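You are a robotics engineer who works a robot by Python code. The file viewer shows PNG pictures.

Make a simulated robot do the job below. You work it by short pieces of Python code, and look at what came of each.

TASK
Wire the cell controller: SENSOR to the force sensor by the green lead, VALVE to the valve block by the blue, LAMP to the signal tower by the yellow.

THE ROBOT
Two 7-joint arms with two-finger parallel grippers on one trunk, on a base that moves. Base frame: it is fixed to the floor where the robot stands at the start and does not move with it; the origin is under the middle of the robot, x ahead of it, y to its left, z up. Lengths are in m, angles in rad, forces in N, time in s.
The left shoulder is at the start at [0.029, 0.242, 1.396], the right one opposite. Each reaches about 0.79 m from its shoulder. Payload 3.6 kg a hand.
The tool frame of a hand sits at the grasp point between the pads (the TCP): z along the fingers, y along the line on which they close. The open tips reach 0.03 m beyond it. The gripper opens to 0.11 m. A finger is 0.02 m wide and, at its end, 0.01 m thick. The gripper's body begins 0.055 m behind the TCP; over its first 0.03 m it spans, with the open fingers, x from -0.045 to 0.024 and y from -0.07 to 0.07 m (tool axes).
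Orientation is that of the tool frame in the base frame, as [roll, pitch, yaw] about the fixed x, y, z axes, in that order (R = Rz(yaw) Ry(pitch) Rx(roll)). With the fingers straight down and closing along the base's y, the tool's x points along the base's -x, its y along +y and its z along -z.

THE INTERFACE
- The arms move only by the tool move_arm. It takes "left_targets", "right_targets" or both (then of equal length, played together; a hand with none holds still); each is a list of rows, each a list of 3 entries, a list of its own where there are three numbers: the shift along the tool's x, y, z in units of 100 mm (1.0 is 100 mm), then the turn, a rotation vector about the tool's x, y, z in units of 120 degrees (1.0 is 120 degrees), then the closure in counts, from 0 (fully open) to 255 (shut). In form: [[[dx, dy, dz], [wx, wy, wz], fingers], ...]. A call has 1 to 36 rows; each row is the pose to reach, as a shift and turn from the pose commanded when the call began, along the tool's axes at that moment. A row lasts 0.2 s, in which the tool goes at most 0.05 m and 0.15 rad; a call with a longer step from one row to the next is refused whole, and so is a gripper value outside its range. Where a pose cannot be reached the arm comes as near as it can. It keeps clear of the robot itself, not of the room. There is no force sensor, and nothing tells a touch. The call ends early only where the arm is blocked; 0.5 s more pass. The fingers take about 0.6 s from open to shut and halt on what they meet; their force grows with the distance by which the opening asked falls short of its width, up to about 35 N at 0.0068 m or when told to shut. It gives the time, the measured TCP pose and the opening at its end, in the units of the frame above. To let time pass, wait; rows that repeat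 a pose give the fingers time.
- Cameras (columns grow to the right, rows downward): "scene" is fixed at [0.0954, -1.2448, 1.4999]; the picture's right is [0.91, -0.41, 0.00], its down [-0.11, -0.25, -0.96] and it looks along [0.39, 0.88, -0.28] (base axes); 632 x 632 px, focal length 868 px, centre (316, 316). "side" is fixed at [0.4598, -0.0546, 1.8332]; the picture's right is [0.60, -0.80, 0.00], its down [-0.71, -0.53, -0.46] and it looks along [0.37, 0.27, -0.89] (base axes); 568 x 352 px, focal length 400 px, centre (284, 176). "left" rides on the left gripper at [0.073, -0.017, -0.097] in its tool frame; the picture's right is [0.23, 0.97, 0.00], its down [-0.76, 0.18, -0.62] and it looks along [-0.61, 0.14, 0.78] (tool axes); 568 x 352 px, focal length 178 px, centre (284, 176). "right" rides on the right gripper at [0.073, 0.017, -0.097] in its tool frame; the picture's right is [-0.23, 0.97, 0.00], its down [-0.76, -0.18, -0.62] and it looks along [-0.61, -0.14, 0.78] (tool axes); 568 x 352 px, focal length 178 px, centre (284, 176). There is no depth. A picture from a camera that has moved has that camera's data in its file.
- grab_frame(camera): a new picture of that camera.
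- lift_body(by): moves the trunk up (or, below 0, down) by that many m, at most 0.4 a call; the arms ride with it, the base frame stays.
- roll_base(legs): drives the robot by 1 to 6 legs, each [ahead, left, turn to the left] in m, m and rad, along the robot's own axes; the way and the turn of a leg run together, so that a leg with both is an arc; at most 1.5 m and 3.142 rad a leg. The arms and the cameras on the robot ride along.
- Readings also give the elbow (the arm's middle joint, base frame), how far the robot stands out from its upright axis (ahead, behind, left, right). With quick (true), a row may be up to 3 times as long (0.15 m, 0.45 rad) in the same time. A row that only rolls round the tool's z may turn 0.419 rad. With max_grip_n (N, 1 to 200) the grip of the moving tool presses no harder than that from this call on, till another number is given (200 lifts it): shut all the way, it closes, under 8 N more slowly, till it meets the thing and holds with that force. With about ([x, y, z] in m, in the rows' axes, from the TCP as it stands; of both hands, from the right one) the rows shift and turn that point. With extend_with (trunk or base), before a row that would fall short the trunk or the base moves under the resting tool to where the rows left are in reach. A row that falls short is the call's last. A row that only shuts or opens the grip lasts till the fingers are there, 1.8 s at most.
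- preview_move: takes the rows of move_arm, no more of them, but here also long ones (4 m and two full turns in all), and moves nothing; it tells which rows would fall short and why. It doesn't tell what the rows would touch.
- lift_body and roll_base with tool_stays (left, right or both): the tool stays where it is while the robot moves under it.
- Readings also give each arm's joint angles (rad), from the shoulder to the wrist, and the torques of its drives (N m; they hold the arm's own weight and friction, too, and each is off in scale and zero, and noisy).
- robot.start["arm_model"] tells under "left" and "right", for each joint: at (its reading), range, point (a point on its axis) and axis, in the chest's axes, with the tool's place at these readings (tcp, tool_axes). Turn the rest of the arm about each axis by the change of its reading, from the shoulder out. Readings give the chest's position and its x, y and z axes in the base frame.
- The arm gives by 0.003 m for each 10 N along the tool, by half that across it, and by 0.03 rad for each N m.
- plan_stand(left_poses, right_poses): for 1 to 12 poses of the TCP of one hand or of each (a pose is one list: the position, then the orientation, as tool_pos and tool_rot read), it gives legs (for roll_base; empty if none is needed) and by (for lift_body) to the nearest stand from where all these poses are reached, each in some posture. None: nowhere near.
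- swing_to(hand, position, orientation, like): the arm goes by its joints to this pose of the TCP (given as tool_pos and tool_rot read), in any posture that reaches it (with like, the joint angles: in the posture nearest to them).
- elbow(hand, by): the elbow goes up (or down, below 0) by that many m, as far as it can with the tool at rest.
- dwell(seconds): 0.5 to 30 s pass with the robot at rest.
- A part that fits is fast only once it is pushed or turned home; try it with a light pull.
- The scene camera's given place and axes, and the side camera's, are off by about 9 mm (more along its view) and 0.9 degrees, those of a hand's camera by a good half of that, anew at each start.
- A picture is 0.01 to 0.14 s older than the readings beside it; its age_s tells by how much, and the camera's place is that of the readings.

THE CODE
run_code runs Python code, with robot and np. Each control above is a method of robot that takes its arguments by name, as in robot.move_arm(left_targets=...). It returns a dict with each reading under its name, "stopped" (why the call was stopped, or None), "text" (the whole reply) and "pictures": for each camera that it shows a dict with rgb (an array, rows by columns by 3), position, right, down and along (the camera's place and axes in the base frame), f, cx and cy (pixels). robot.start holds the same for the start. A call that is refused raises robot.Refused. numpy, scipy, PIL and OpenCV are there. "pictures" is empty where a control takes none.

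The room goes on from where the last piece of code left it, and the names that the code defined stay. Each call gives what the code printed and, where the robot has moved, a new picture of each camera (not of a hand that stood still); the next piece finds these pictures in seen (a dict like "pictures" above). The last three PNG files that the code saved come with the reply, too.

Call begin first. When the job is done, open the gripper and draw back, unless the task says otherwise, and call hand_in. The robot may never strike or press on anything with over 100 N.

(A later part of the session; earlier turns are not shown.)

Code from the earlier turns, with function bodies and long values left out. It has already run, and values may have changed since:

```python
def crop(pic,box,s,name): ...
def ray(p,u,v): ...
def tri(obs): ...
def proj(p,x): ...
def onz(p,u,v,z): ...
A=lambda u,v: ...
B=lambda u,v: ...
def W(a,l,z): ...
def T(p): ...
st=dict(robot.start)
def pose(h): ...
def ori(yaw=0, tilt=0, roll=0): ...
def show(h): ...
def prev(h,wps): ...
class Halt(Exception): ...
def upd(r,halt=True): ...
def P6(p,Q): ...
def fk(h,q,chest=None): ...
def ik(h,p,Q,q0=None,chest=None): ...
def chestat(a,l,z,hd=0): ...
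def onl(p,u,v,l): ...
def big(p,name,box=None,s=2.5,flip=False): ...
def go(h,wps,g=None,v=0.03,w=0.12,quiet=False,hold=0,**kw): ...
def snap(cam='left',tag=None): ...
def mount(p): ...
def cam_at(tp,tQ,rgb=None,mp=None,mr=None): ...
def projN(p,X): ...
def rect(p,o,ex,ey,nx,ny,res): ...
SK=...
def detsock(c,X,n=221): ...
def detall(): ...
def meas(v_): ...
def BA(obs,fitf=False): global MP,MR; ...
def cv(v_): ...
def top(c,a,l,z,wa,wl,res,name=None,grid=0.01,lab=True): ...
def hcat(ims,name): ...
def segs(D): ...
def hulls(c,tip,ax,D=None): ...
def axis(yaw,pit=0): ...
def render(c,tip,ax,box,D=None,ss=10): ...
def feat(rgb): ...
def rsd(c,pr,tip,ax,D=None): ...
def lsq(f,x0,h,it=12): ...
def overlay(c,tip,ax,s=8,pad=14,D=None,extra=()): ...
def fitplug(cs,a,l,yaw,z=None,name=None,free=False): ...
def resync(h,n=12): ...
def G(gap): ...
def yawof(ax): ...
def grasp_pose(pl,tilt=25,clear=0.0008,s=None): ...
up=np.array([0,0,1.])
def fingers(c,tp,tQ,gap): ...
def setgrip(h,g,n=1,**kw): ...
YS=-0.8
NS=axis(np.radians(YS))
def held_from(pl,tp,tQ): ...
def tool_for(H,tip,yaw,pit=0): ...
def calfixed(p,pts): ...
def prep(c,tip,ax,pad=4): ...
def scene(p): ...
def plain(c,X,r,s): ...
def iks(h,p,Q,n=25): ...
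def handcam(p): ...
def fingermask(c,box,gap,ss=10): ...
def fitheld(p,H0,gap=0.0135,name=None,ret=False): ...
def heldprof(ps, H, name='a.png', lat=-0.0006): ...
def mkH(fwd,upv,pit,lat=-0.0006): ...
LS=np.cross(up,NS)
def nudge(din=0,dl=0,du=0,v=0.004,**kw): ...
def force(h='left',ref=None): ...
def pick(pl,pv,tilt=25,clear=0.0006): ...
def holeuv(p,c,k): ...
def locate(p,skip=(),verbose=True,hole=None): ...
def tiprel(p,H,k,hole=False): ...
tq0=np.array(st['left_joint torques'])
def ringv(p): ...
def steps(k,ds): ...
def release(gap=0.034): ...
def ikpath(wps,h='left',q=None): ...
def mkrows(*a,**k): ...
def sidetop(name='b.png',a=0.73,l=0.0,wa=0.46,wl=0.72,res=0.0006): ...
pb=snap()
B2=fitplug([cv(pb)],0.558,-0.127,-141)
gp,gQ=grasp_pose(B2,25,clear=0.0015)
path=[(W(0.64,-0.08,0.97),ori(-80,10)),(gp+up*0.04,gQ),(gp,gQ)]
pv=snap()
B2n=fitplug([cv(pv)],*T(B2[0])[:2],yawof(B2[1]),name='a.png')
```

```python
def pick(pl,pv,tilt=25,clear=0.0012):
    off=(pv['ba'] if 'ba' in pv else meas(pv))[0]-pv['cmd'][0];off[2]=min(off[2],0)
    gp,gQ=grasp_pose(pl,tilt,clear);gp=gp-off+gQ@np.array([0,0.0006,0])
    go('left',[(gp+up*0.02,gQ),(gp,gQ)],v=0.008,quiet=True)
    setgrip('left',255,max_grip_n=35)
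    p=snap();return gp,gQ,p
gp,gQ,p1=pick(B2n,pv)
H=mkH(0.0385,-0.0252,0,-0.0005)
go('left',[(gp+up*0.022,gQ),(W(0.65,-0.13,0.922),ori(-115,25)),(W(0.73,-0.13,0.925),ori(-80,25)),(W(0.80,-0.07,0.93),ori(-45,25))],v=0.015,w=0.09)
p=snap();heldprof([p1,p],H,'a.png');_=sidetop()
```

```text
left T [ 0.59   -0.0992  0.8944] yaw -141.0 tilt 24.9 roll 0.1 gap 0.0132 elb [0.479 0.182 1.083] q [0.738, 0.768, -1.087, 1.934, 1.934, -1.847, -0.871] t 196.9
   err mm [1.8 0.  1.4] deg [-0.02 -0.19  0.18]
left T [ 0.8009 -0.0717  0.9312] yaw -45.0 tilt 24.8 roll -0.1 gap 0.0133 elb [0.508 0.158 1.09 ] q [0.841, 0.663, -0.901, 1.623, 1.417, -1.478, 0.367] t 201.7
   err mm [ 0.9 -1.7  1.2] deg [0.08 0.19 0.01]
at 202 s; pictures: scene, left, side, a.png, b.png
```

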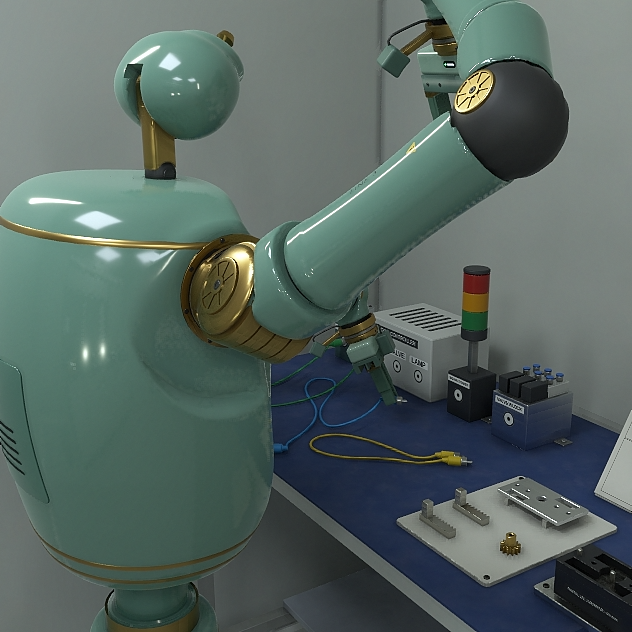

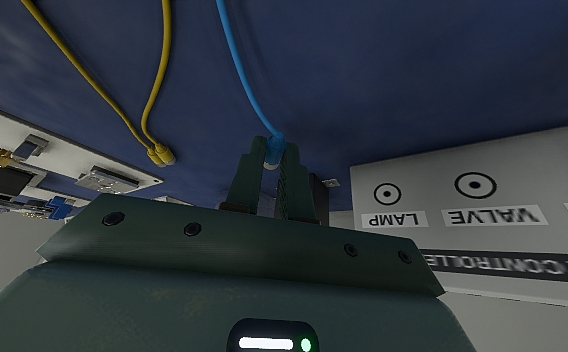

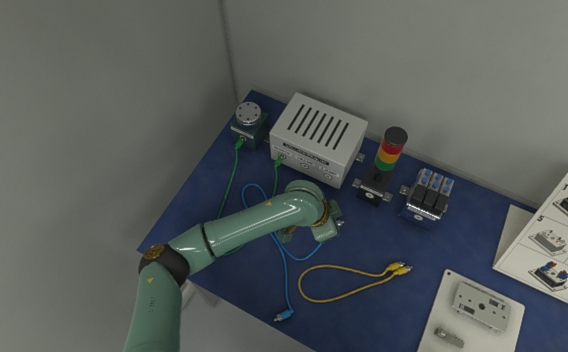

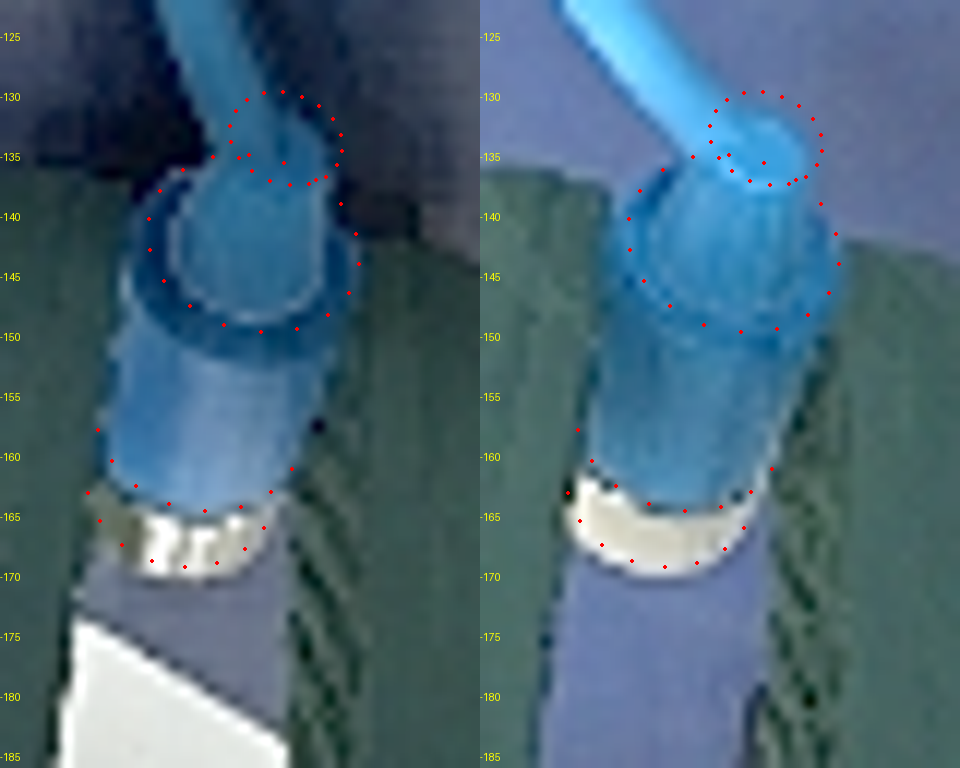

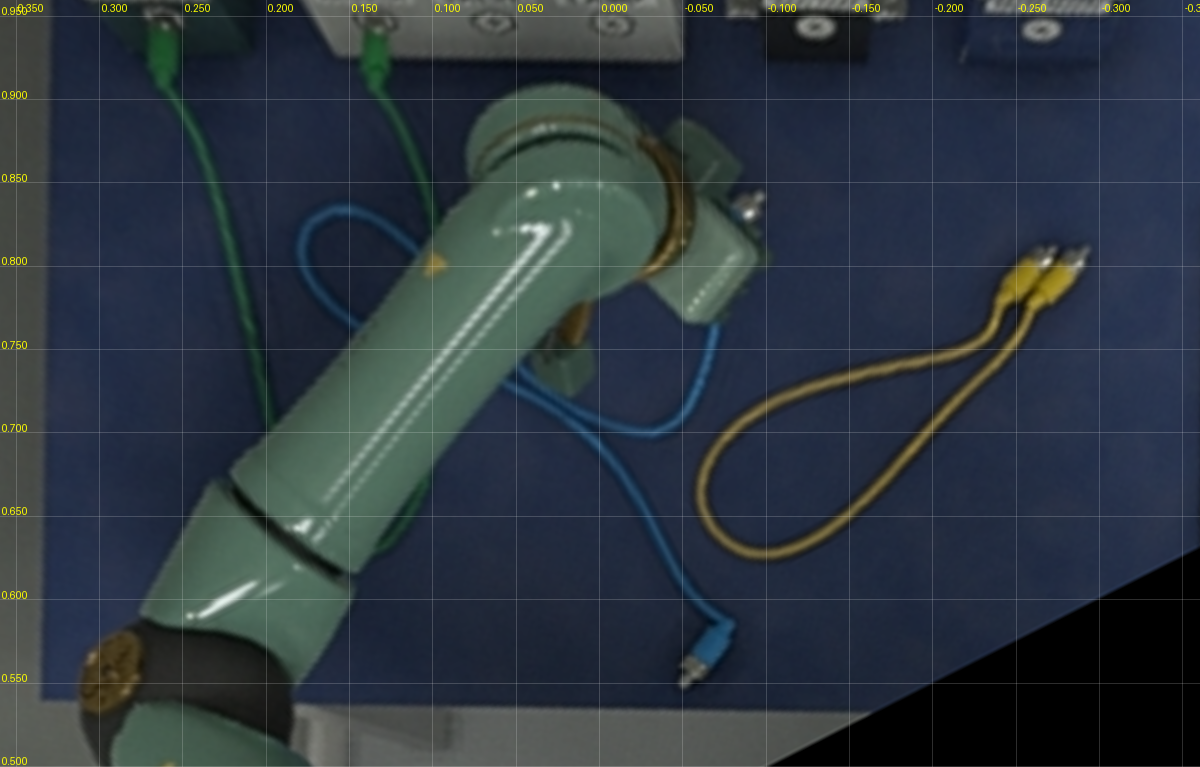

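```python
H=mkH(0.041,-0.0263,0,-0.0006)
go('left',[tool_for(H,SK['VALVE']-NS*0.05-LS*0.04,-15),tool_for(H,SK['VALVE']-NS*0.014,YS)],v=0.012,w=0.08)
p=snap();e=tiprel(p,H,'VALVE',True);heldprof([p],H,'a.png');_=sidetop()
```

```text
left T [0.8718 0.058  0.931 ] yaw -0.9 tilt 24.8 roll 0.0 gap 0.0133 elb [0.52  0.161 1.104] q [0.899, 0.668, -0.819, 1.344, 1.204, -1.47, 0.881] t 204.8
   err mm [ 0.6  0.7 -0.3] deg [ 0.03  0.19 -0.13]
  hole [266.7773 174.0945] area 31.0
  located by ['VALVE', 'LAMP', 'tower'] vs cmd mm [ 1.4  0.7 -1.1] [ 0.01  0.13 -0.08]
  tip rel VALVE mm (in,left,up) [-12.7   0.7  -1.2] yaw -0.1 pitch -0.1
at 205 s; pictures: scene, left, side, a.png, b.png
```

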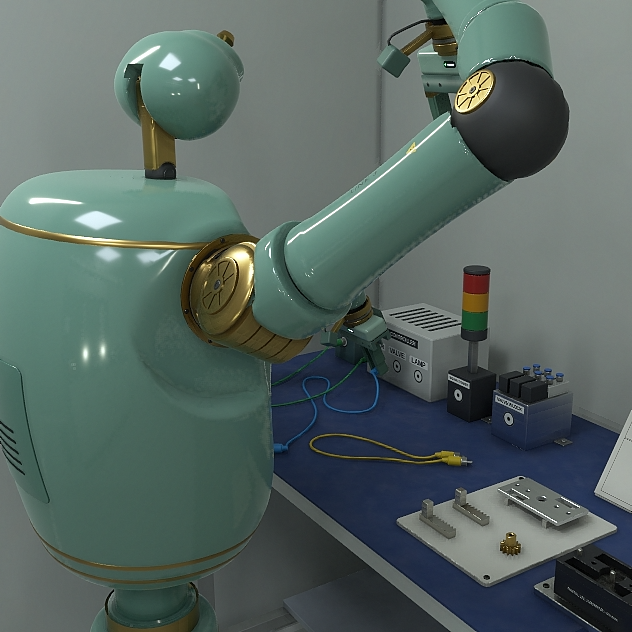

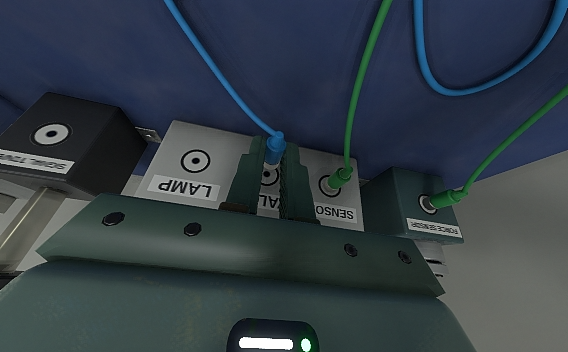

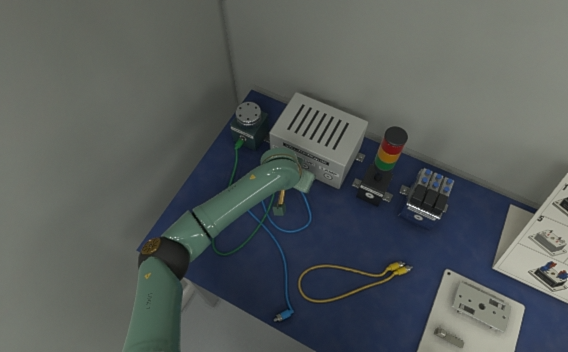

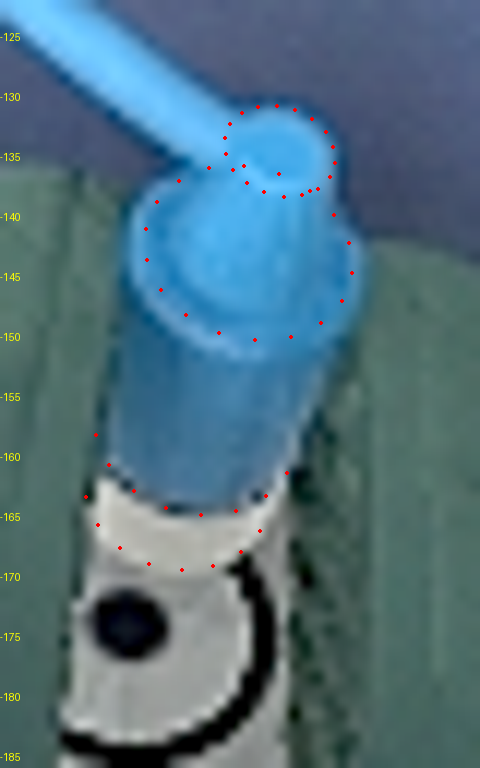

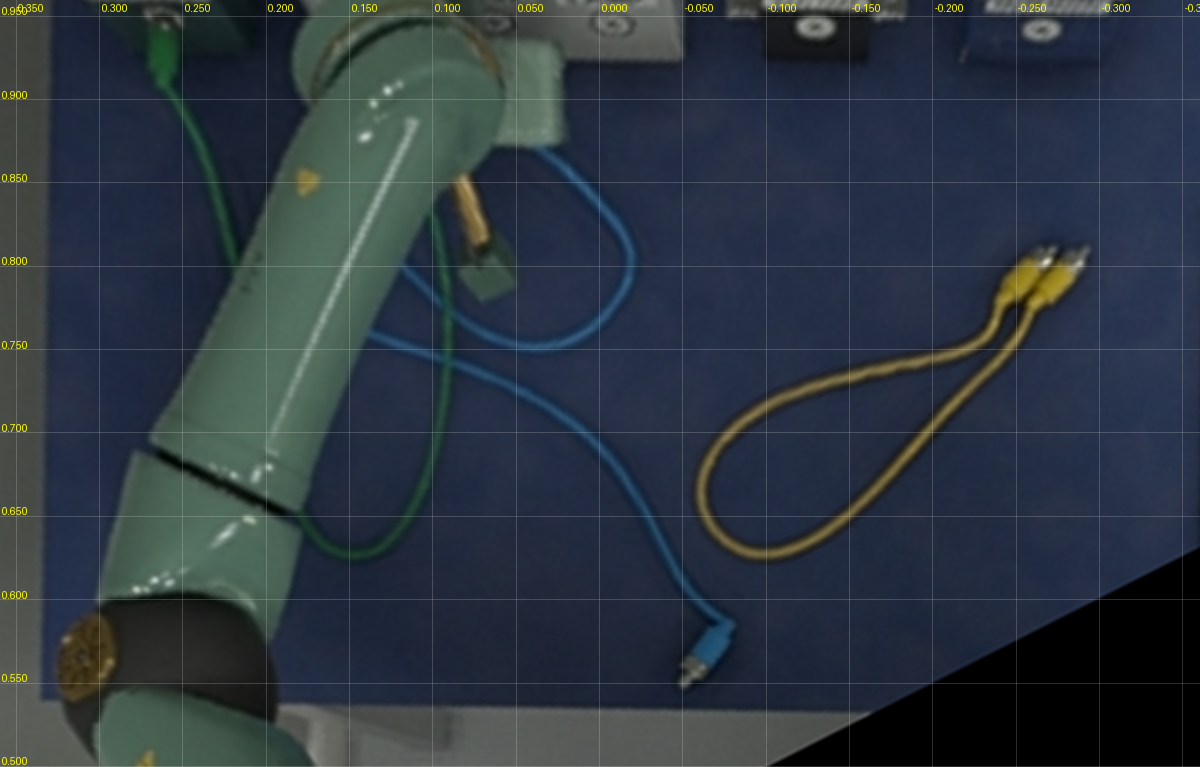

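```python
def enter(k,e):
    global tq0
    nudge(-0.010-e[0],-e[1],-e[2],quiet=True);pa=snap();e=tiprel(pa,H,k,True)
    nudge(-0.002-e[0],-e[1],-e[2],quiet=True);pb=snap();e=tiprel(pb,H,k);tq0=np.array(st['left_joint torques'])
    o=steps(k,[0.003,0.003]);heldprof([pa,pb,o[-1]],H,'a.png')
enter('VALVE',e)
```

```text
hole [267.1103 171.7579] area 30.8
  located by ['VALVE', 'LAMP', 'tower'] vs cmd mm [ 1.   1.6 -0.8] [-0.02  0.16 -0.11]
  tip rel VALVE mm (in,left,up) [-10.4   0.8   0.3] yaw -0.1 pitch -0.2
  located by ['LAMP', 'tower'] vs cmd mm [ 0.2  1.2 -1. ] [-0.01  0.13 -0.09]
  tip rel VALVE mm (in,left,up) [-2.8 -0.4 -0.1] yaw -0.1 pitch -0.1
cmd depth 0.1  meas (0.6 -0.2 -0.6) ring v 178.02 F [-0.8 -0.3  0.6] gap 0.0133
cmd depth 3.1  meas (2.3 0.2 -0.6) ring v 177.04 F [ 1.5 -1.9  1.6] gap 0.0133
at 208 s; pictures: scene, left, side, a.png
```

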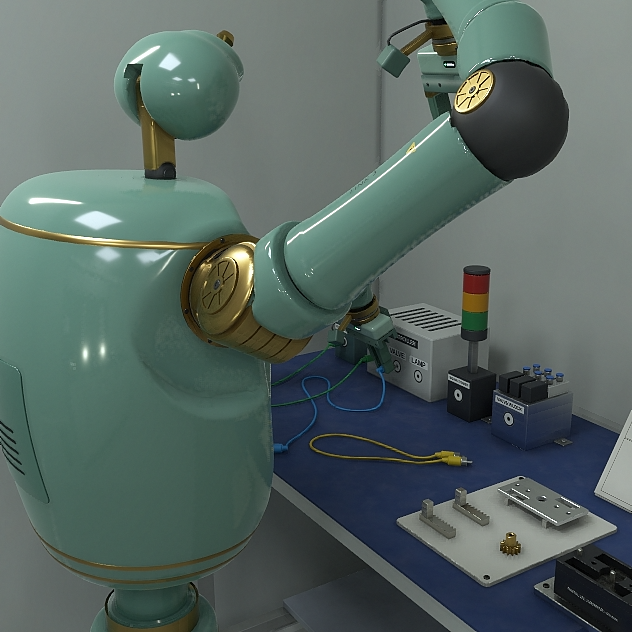

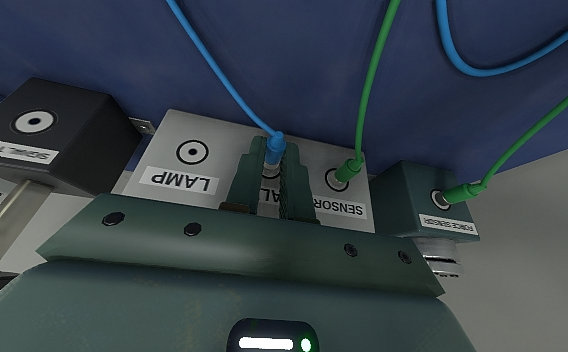

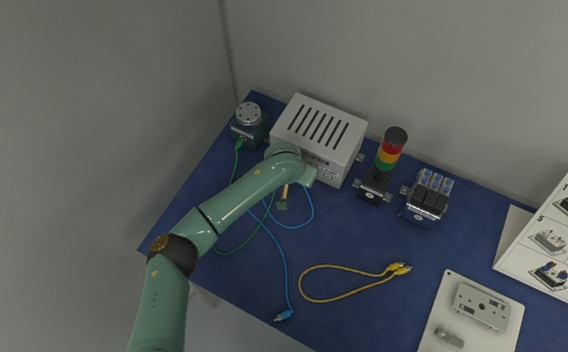

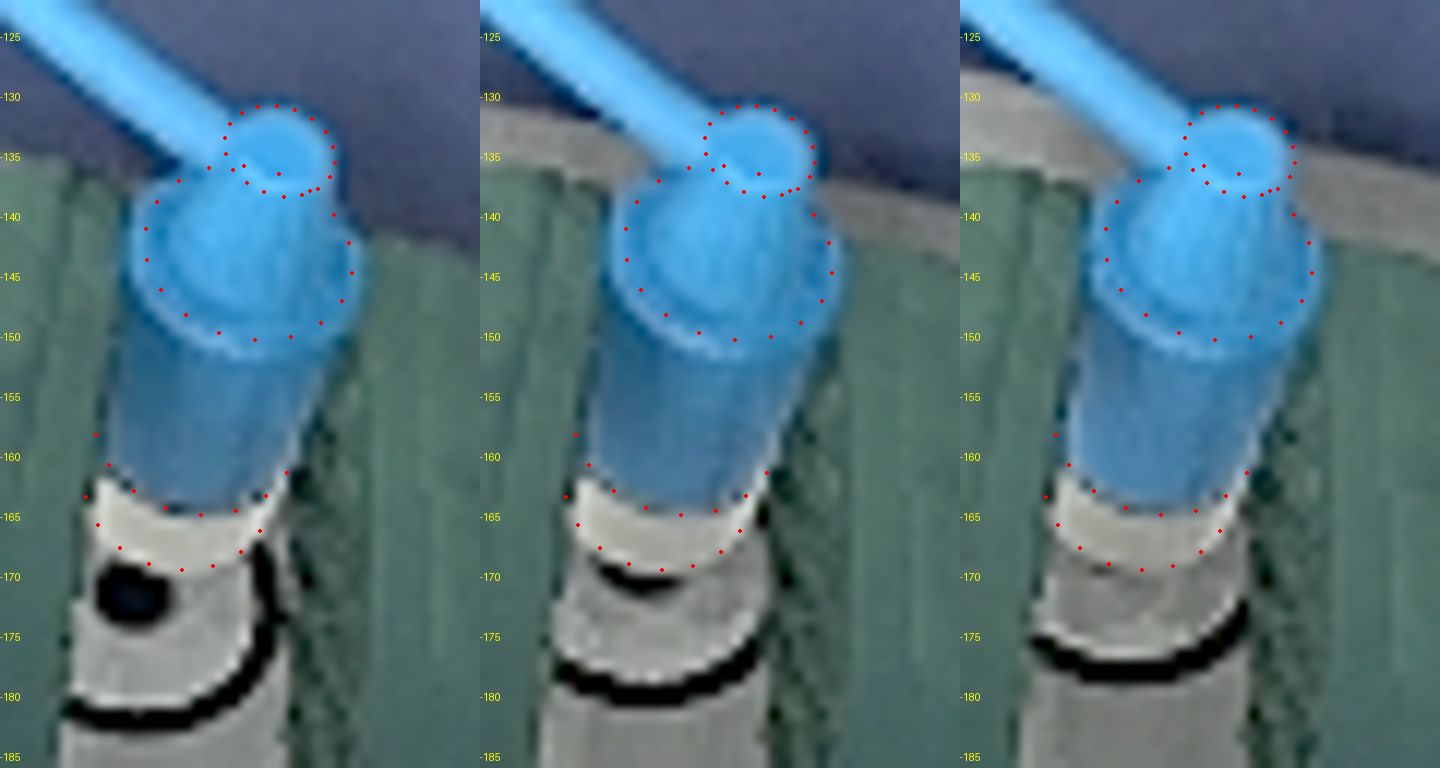

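```python
o=steps('VALVE',[0.003,0.003,0.003,0.003,0.002,0.002]);heldprof(o[-3:],H,'a.png')
```

```text
cmd depth 6.1  meas (5.1 0.0 -0.7) ring v 175.85 F [ 4.2 -0.8  2.5] gap 0.0133
cmd depth 9.1  meas (5.9 0.2 -0.5) ring v 175.07 F [ 7.3 -3.3  2.2] gap 0.0133
cmd depth 12.1  meas (9.0 0.1 -0.8) ring v 173.98 F [ 9.3 -1.3  3.3] gap 0.0133
cmd depth 15.1  meas (10.6 0.4 -0.5) ring v 172.73 F [12.6 -0.9  3.2] gap 0.0133
cmd depth 17.1  meas (10.9 0.2 -0.8) ring v 172.65 F [16.6 -0.4  3.4] gap 0.0133
cmd depth 19.1  meas (10.3 0.5 -0.5) ring v 172.46 F [22.9  0.2  4.6] gap 0.0133
at 211 s; pictures: scene, right, left, side, a.png
```

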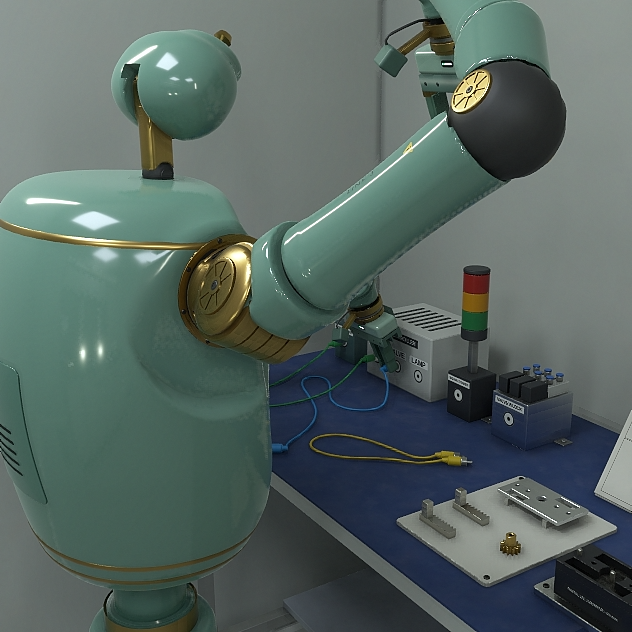

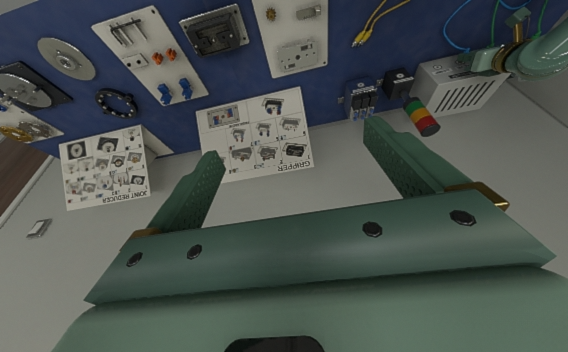

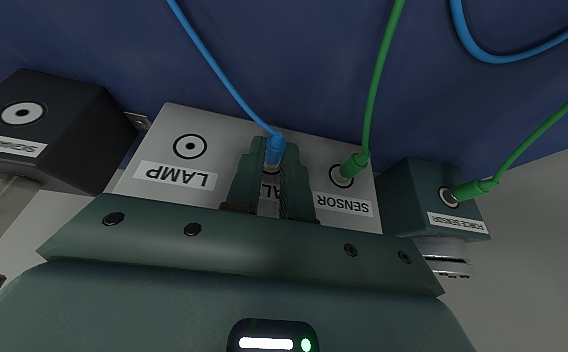

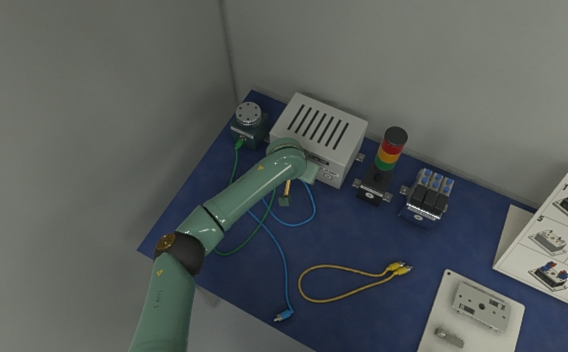

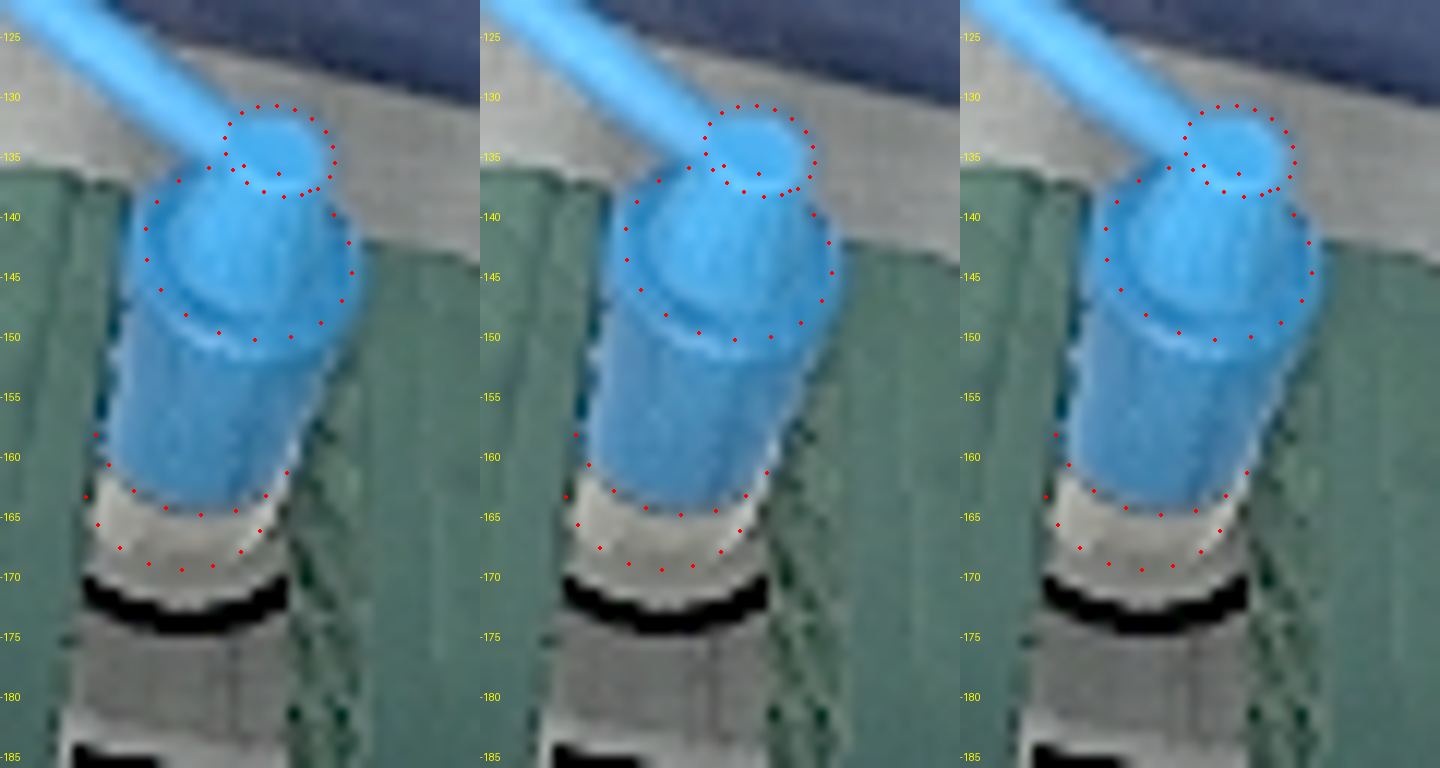

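```python
o=steps('VALVE',[-0.009,-0.0022,0.0065,-0.0045])
release()
go('left',[(W(0.75,-0.02,1.0),ori(-30,10)),(W(0.63,-0.06,0.98),ori(-100,0))],w=0.12)
pb=snap();top(cv(pb),0.6,-0.05,0.866,0.16,0.2,0.00025,'a.png',grid=0.02)
```

```text
cmd depth 10.1  meas (10.9 0.3 -0.8) ring v 172.92 F [ 1.3 -2.4  2.5] gap 0.0133
cmd depth 7.9  meas (11.2 0.1 -0.8) ring v 172.97 F [-5.1 -4.1  2.8] gap 0.0133
cmd depth 14.4  meas (11.1 0.1 -0.7) ring v 172.9 F [ 9.8 -1.5  1.7] gap 0.0133
cmd depth 9.9  meas (10.8 0.3 -0.4) ring v 172.88 F [ 1.2 -2.1  3.7] gap 0.0133
left T [ 0.6313 -0.0628  0.9782] yaw -100.2 tilt -0.1 roll 0.1 gap 0.0343 elb [0.504 0.196 1.121] q [0.927, 0.813, -1.063, 2.18, 1.932, -2.232, 0.257] t 220.2
   err mm [ 1.3 -2.8 -1.8] deg [ 0.03 -0.16 -0.19]
at 220 s; pictures: scene, right, left, side, a.png
```

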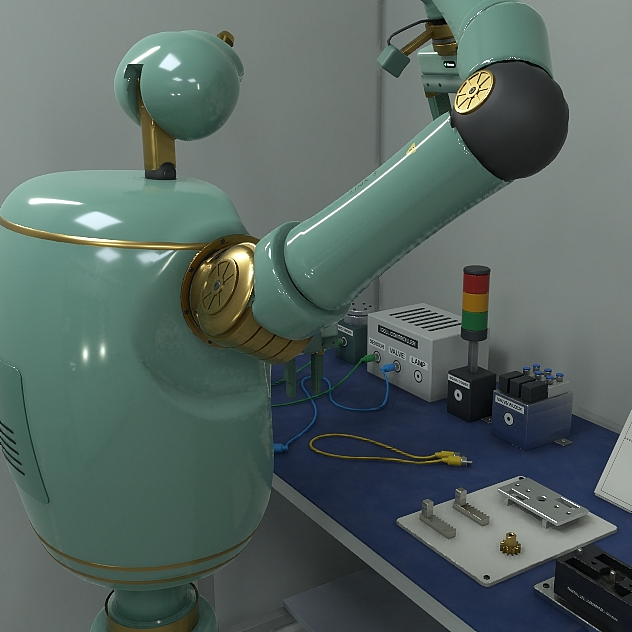

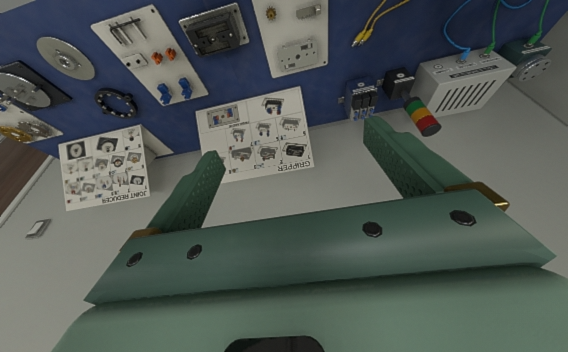

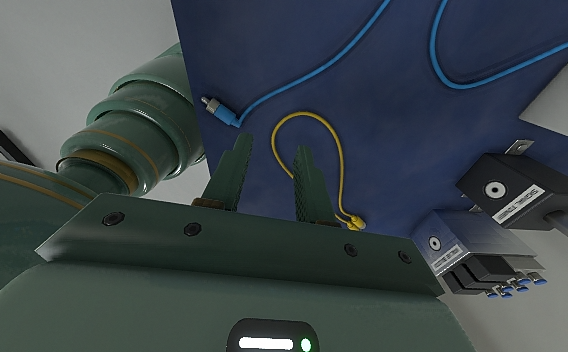

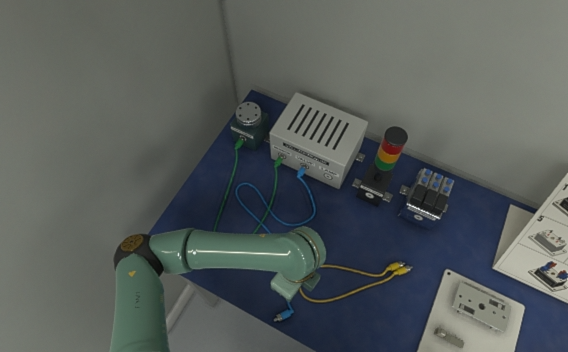

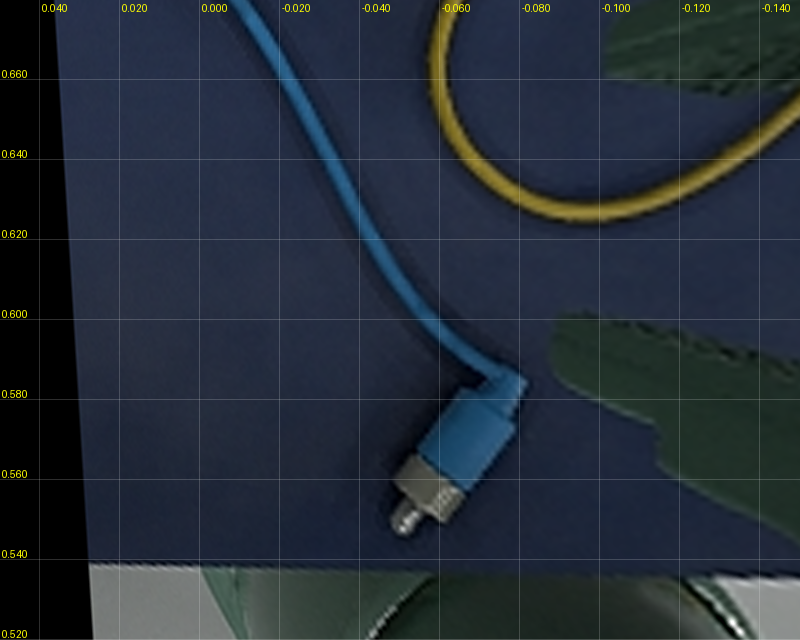

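```python
B1=fitplug([cv(pb)],0.547,-0.049,142)
gp,gQ=grasp_pose(B1,25,clear=0.0015)
path=[(W(0.60,-0.07,0.96),ori(-170,15)),(gp+up*0.04,gQ),(gp,gQ)]
prev('left',path);ikpath(path+[(W(0.65,-0.13,0.94),ori(-130,25)),(W(0.75,-0.18,0.94),ori(-60,25)),(W(0.895,-0.259,0.93),ori(0,25))])
```

```text
tip a 0.5480 l -0.0487 yaw 141.8 z 0.8675 pitch 0.0 rms 0.0340
every row is in reach
[ 0.74  0.7  -0.88  2.08  2.24 -2.52 -0.82] 0.0 0.0 elb [0.49 0.17 1.08]
[ 0.9   0.61 -1.21  1.98  2.49 -2.83 -1.23] 0.0 0.0 elb [0.53 0.14 1.09]
[ 0.75  0.56 -1.14  1.9   2.33 -2.83 -1.33] 0.0 0.0 elb [0.5  0.13 1.06]
[ 0.7   0.53 -0.78  1.81  2.04 -2.21 -0.53] 0.0 0.0 elb [0.5  0.13 1.05]
[ 0.64  0.31 -0.65  1.74  1.33 -1.89  0.34] 0.0 0.0 elb [0.5  0.06 1.02]
[ 1.06 -0.17 -0.81  0.76  0.73 -1.52  1.16] 0.0 0.0 elb [ 0.58 -0.09  1.11]
at 220 s; pictures: scene, side
```

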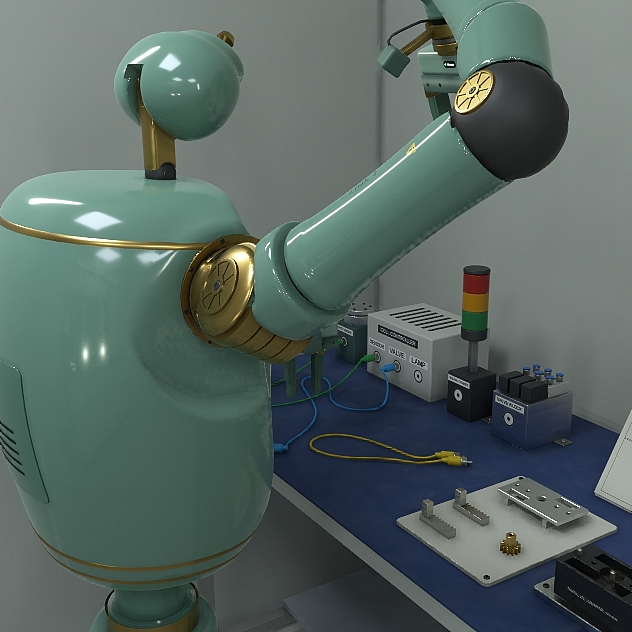

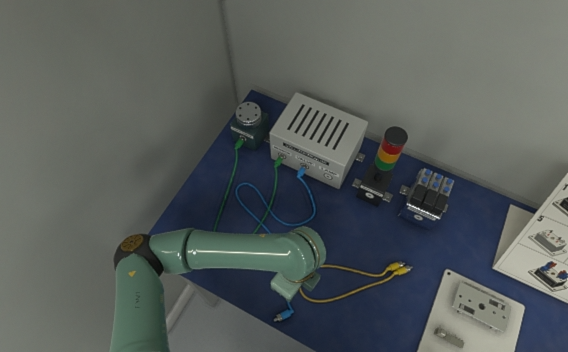

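```python
go('left',path[:2],g=G(0.030),w=0.1)
pv=snap()
B1n=fitplug([cv(pv)],*T(B1[0])[:2],yawof(B1[1]),name='a.png');print(T(meas(pv)[0]-pv['cmd'][0]))
```

```text
left T [ 0.5784 -0.0734  0.9334] yaw 141.9 tilt 24.9 roll 0.2 gap 0.0305 elb [0.545 0.15  1.117] q [1.056, 0.646, -1.4, 1.986, 2.299, -2.473, -1.48] t 225.2
   err mm [-0.2 -0.6  0.5] deg [-0.27  0.04  0.1 ]
tip a 0.5479 l -0.0472 yaw 143.3 z 0.8675 pitch 0.0 rms 0.0294
[ 0.0005 -0.0001  0.0007]
at 225 s; pictures: scene, left, side, a.png
```

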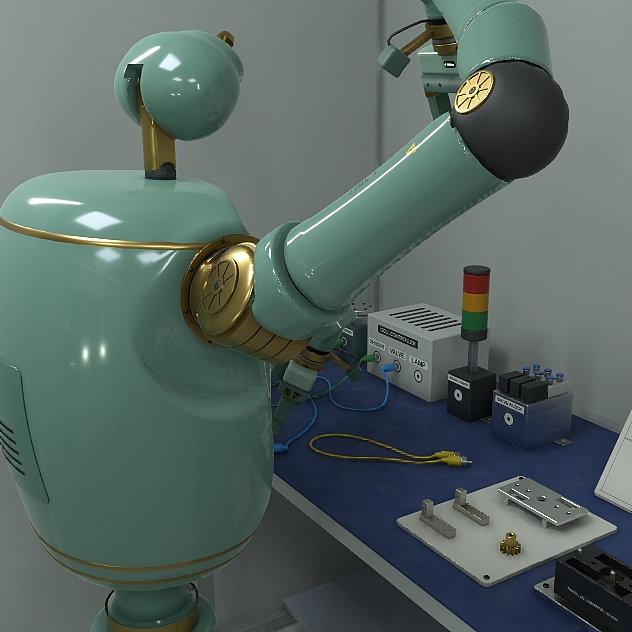

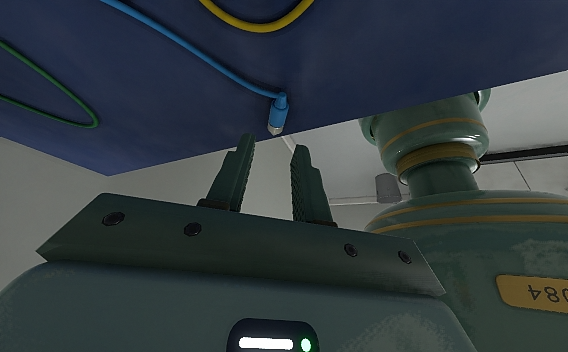

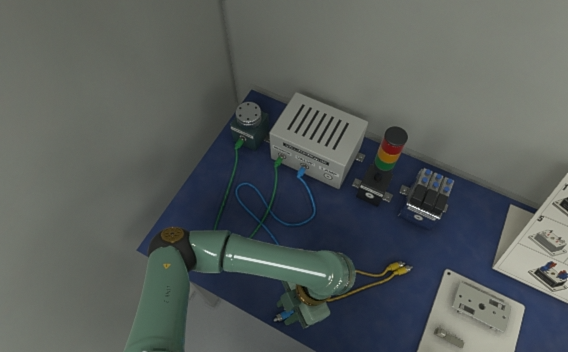

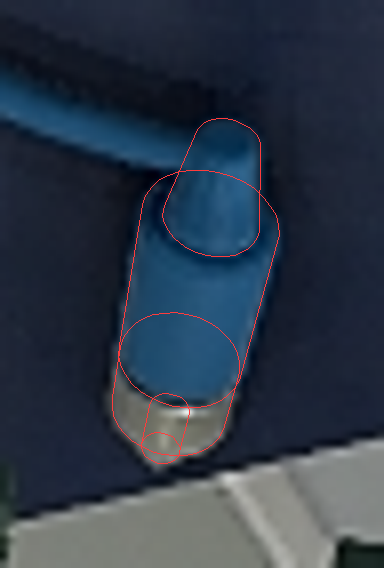

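```python
B1n=(B1n[0]+B1n[1]*0.0015,B1n[1])
gp,gQ,p1=pick(B1n,pv)
H=mkH(0.0395,-0.026,0,-0.0006)
go('left',[(gp+up*0.03,gQ),(W(0.62,-0.09,0.96),ori(-160,22)),(W(0.68,-0.11,0.98),ori(-105,22))],v=0.015,w=0.09)
go('left',[(W(0.76,-0.15,0.98),ori(-60,25)),(W(0.82,-0.21,0.96),ori(-25,25))],v=0.015,w=0.09)
p=snap();heldprof([p1,p],H,'a.png');_=sidetop()
```

```text
left T [ 0.5762 -0.0696  0.892 ] yaw 143.3 tilt 25.1 roll -0.2 gap 0.0138 elb [0.526 0.146 1.089] q [0.927, 0.63, -1.356, 1.913, 2.142, -2.442, -1.56] t 227.3
   err mm [-0.9  0.4 -0.6] deg [ 0.21 -0.03 -0.02]
left T [ 0.6805 -0.1105  0.9804] yaw -105.0 tilt 22.2 roll 0.2 gap 0.0135 elb [0.521 0.19  1.14 ] q [1.04, 0.792, -1.141, 1.901, 1.955, -1.684, -0.321] t 232.9
   err mm [ 0.5 -0.5  0.4] deg [-0.22 -0.14  0.02]
left T [ 0.8185 -0.2082  0.9584] yaw -24.8 tilt 24.9 roll -0.2 gap 0.0135 elb [0.582 0.064 1.116] q [1.11, 0.344, -1.218, 1.508, 1.257, -1.571, 1.114] t 236.6
   err mm [-1.5  1.8 -1.6] deg [-0.11  0.2   0.24]
at 237 s; pictures: scene, left, side, a.png, b.png
```

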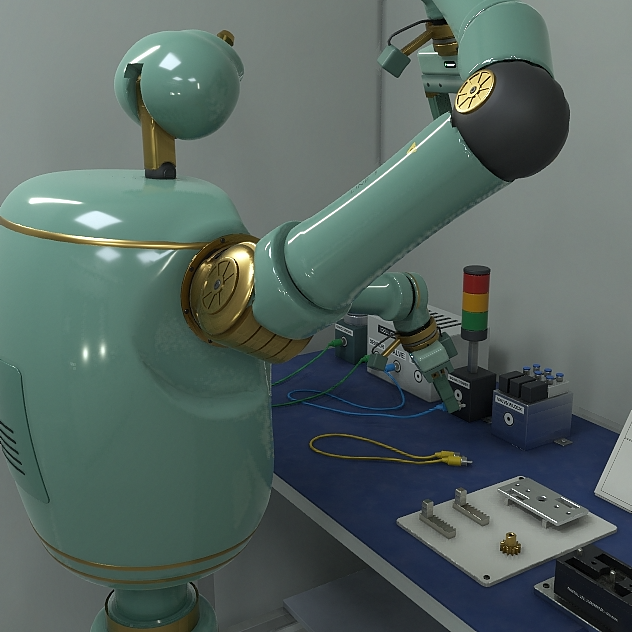

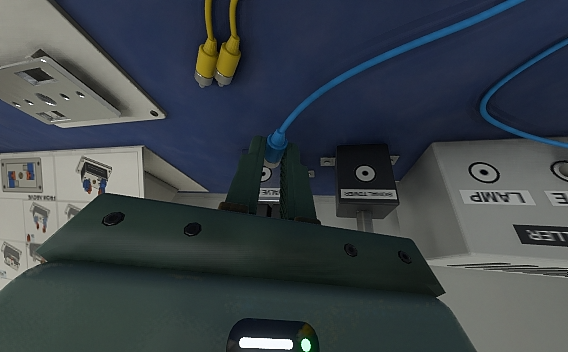

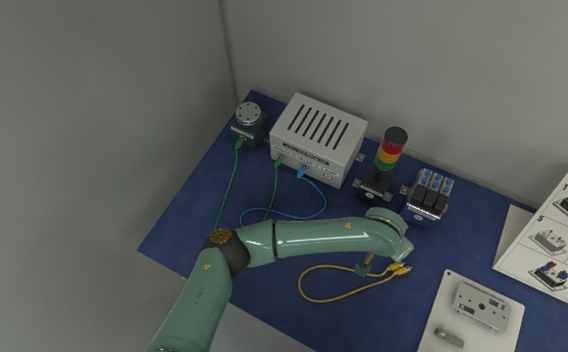

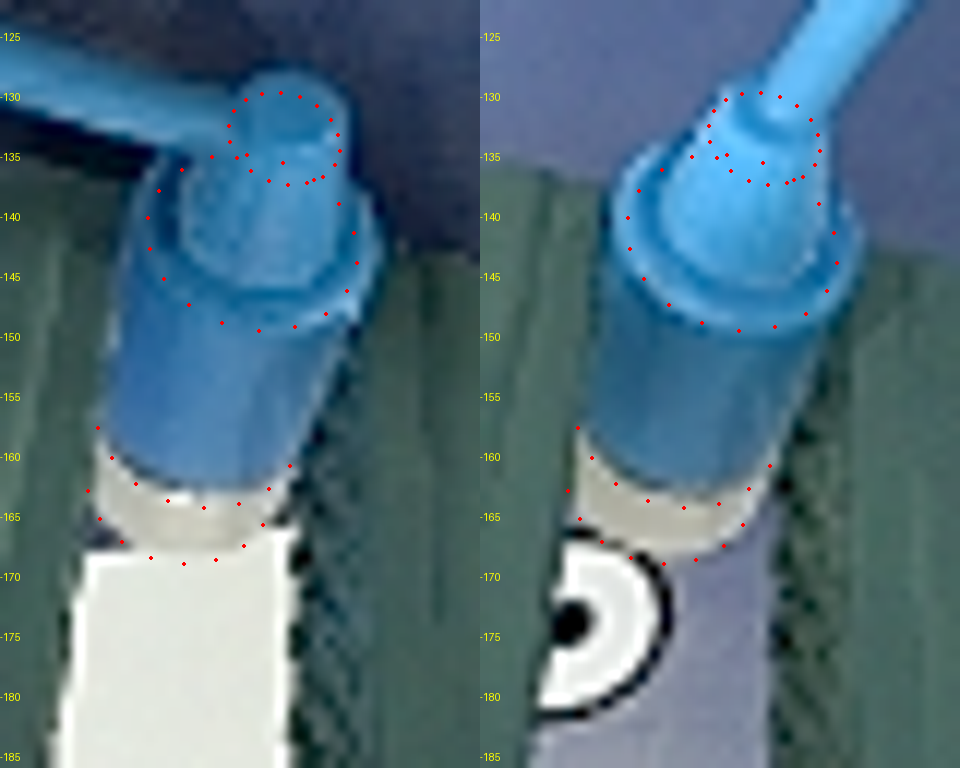

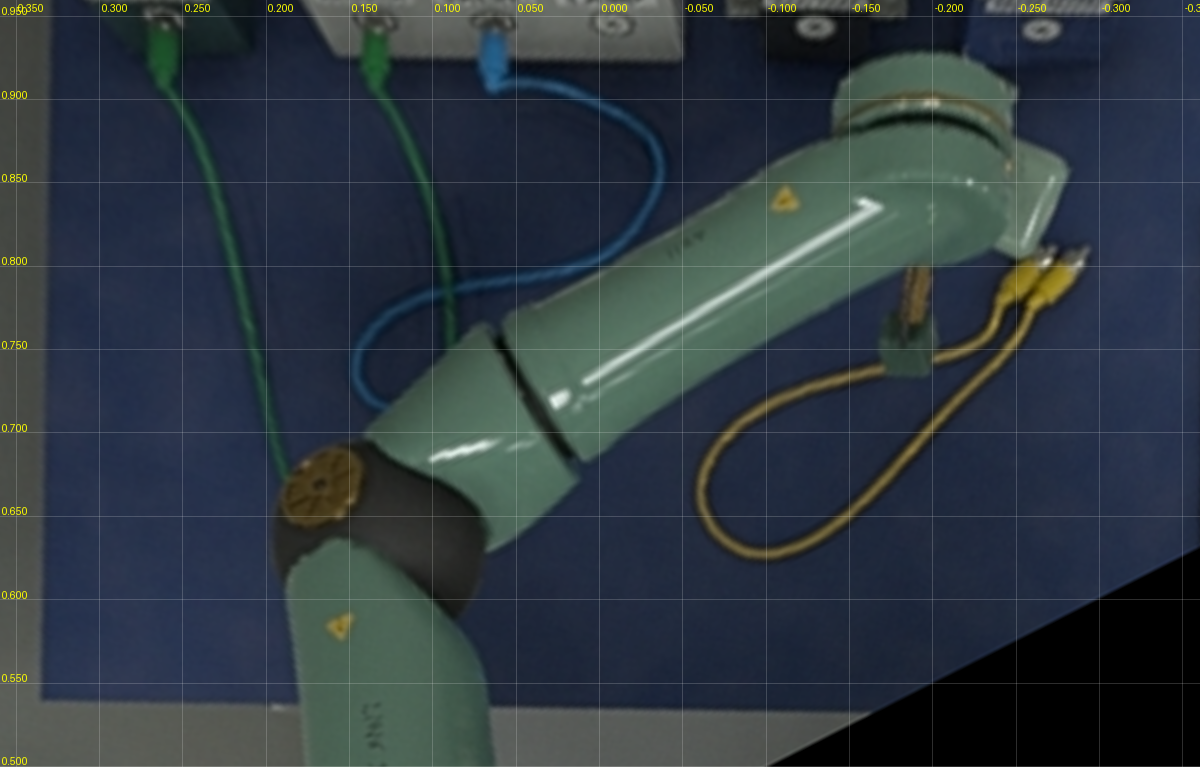

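```python
H=mkH(0.037,-0.0257,0,-0.0004)
path=[tool_for(H,SK['vb']-NS*0.04+LS*0.01+up*0.005,-8),tool_for(H,SK['vb']-NS*0.015,YS)]
prev('left',path+[tool_for(H,SK['vb']+NS*0.022,YS)])
go('left',path,v=0.012,w=0.08)
p=snap();e=tiprel(p,H,'vb',True);heldprof([p],H,'a.png',lat=-0.0004);_=sidetop()
```

```text
every row is in reach
left T [ 0.8731 -0.2573  0.9296] yaw -0.7 tilt 25.0 roll 0.3 gap 0.0135 elb [ 0.596 -0.042  1.122] q [1.157, -0.002, -1.227, 0.979, 1.068, -1.532, 1.403] t 238.6
   err mm [ 3.3  0.7 -0.7] deg [ 0.29 -0.04  0.11]
  hole [266.8435 172.4617] area 32.0
  located by ['LAMP', 'tower', 'vb'] vs cmd mm [ 2.1  1.  -0.7] [ 0.25 -0.01  0.1 ]
  tip rel vb mm (in,left,up) [-12.9   1.2  -0.7] yaw 0.1 pitch 0.0
at 239 s; pictures: scene, left, side, a.png, b.png
```

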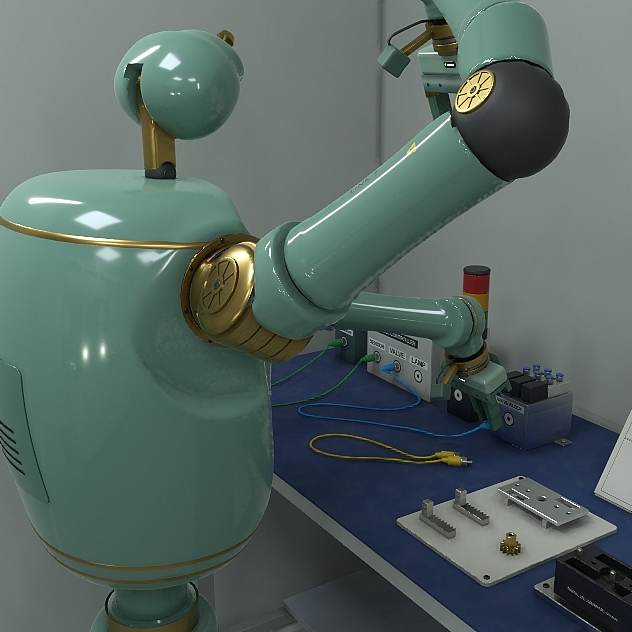

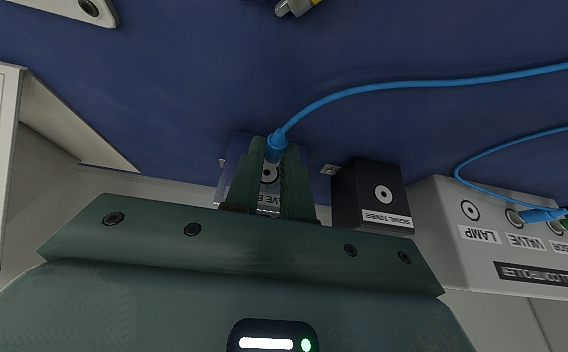

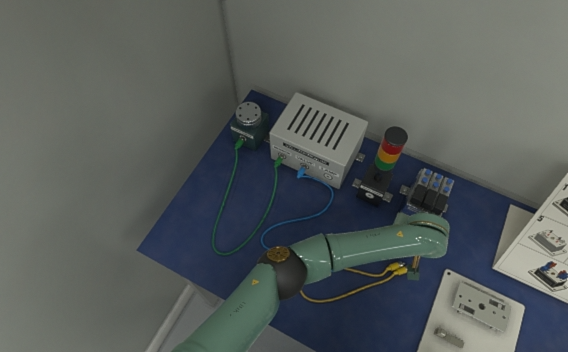

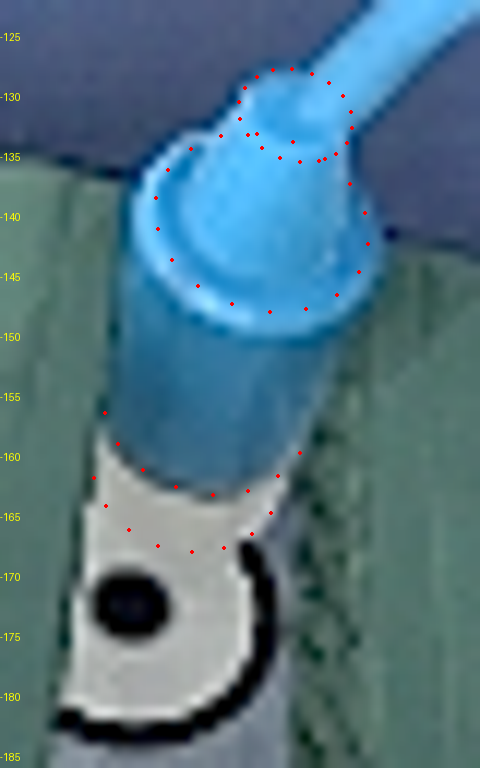

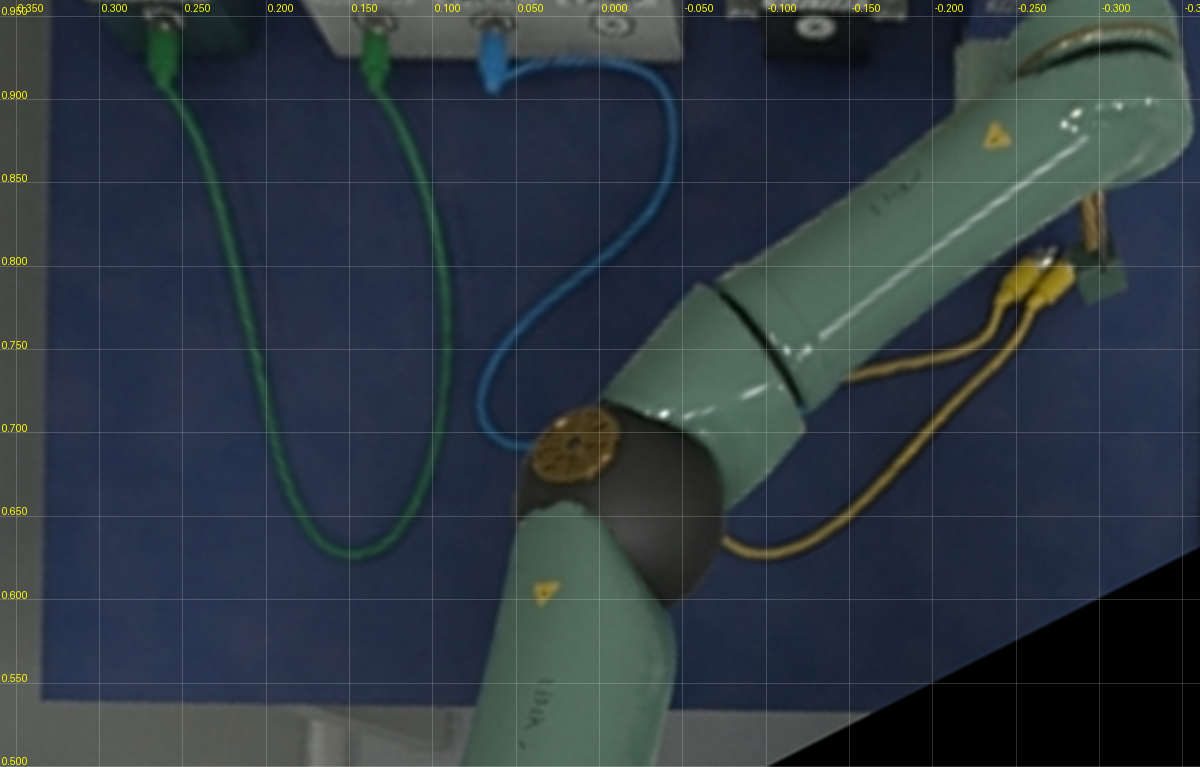

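```python
enter('vb',e)
```

```text
hole [269.4457 171.8704] area 33.3
  located by ['LAMP', 'tower', 'vb'] vs cmd mm [ 0.4 -0.  -0.9] [0.23 0.01 0.01]
  tip rel vb mm (in,left,up) [-11.7  -1.1  -0.2] yaw 0.0 pitch -0.0
  located by ['LAMP', 'tower'] vs cmd mm [ 0.4 -0.1 -1.5] [0.21 0.08 0.01]
  tip rel vb mm (in,left,up) [-2.  -0.1 -0.6] yaw 0.0 pitch -0.1
cmd depth 0.6  meas (0.5 0.3 -0.5) ring v 176.07 F [ 0.  -0.7  0.7] gap 0.0135
cmd depth 3.6  meas (2.2 0.4 -0.4) ring v 175.39 F [3.9 0.2 4.5] gap 0.0135
at 242 s; pictures: scene, left, side, a.png
```

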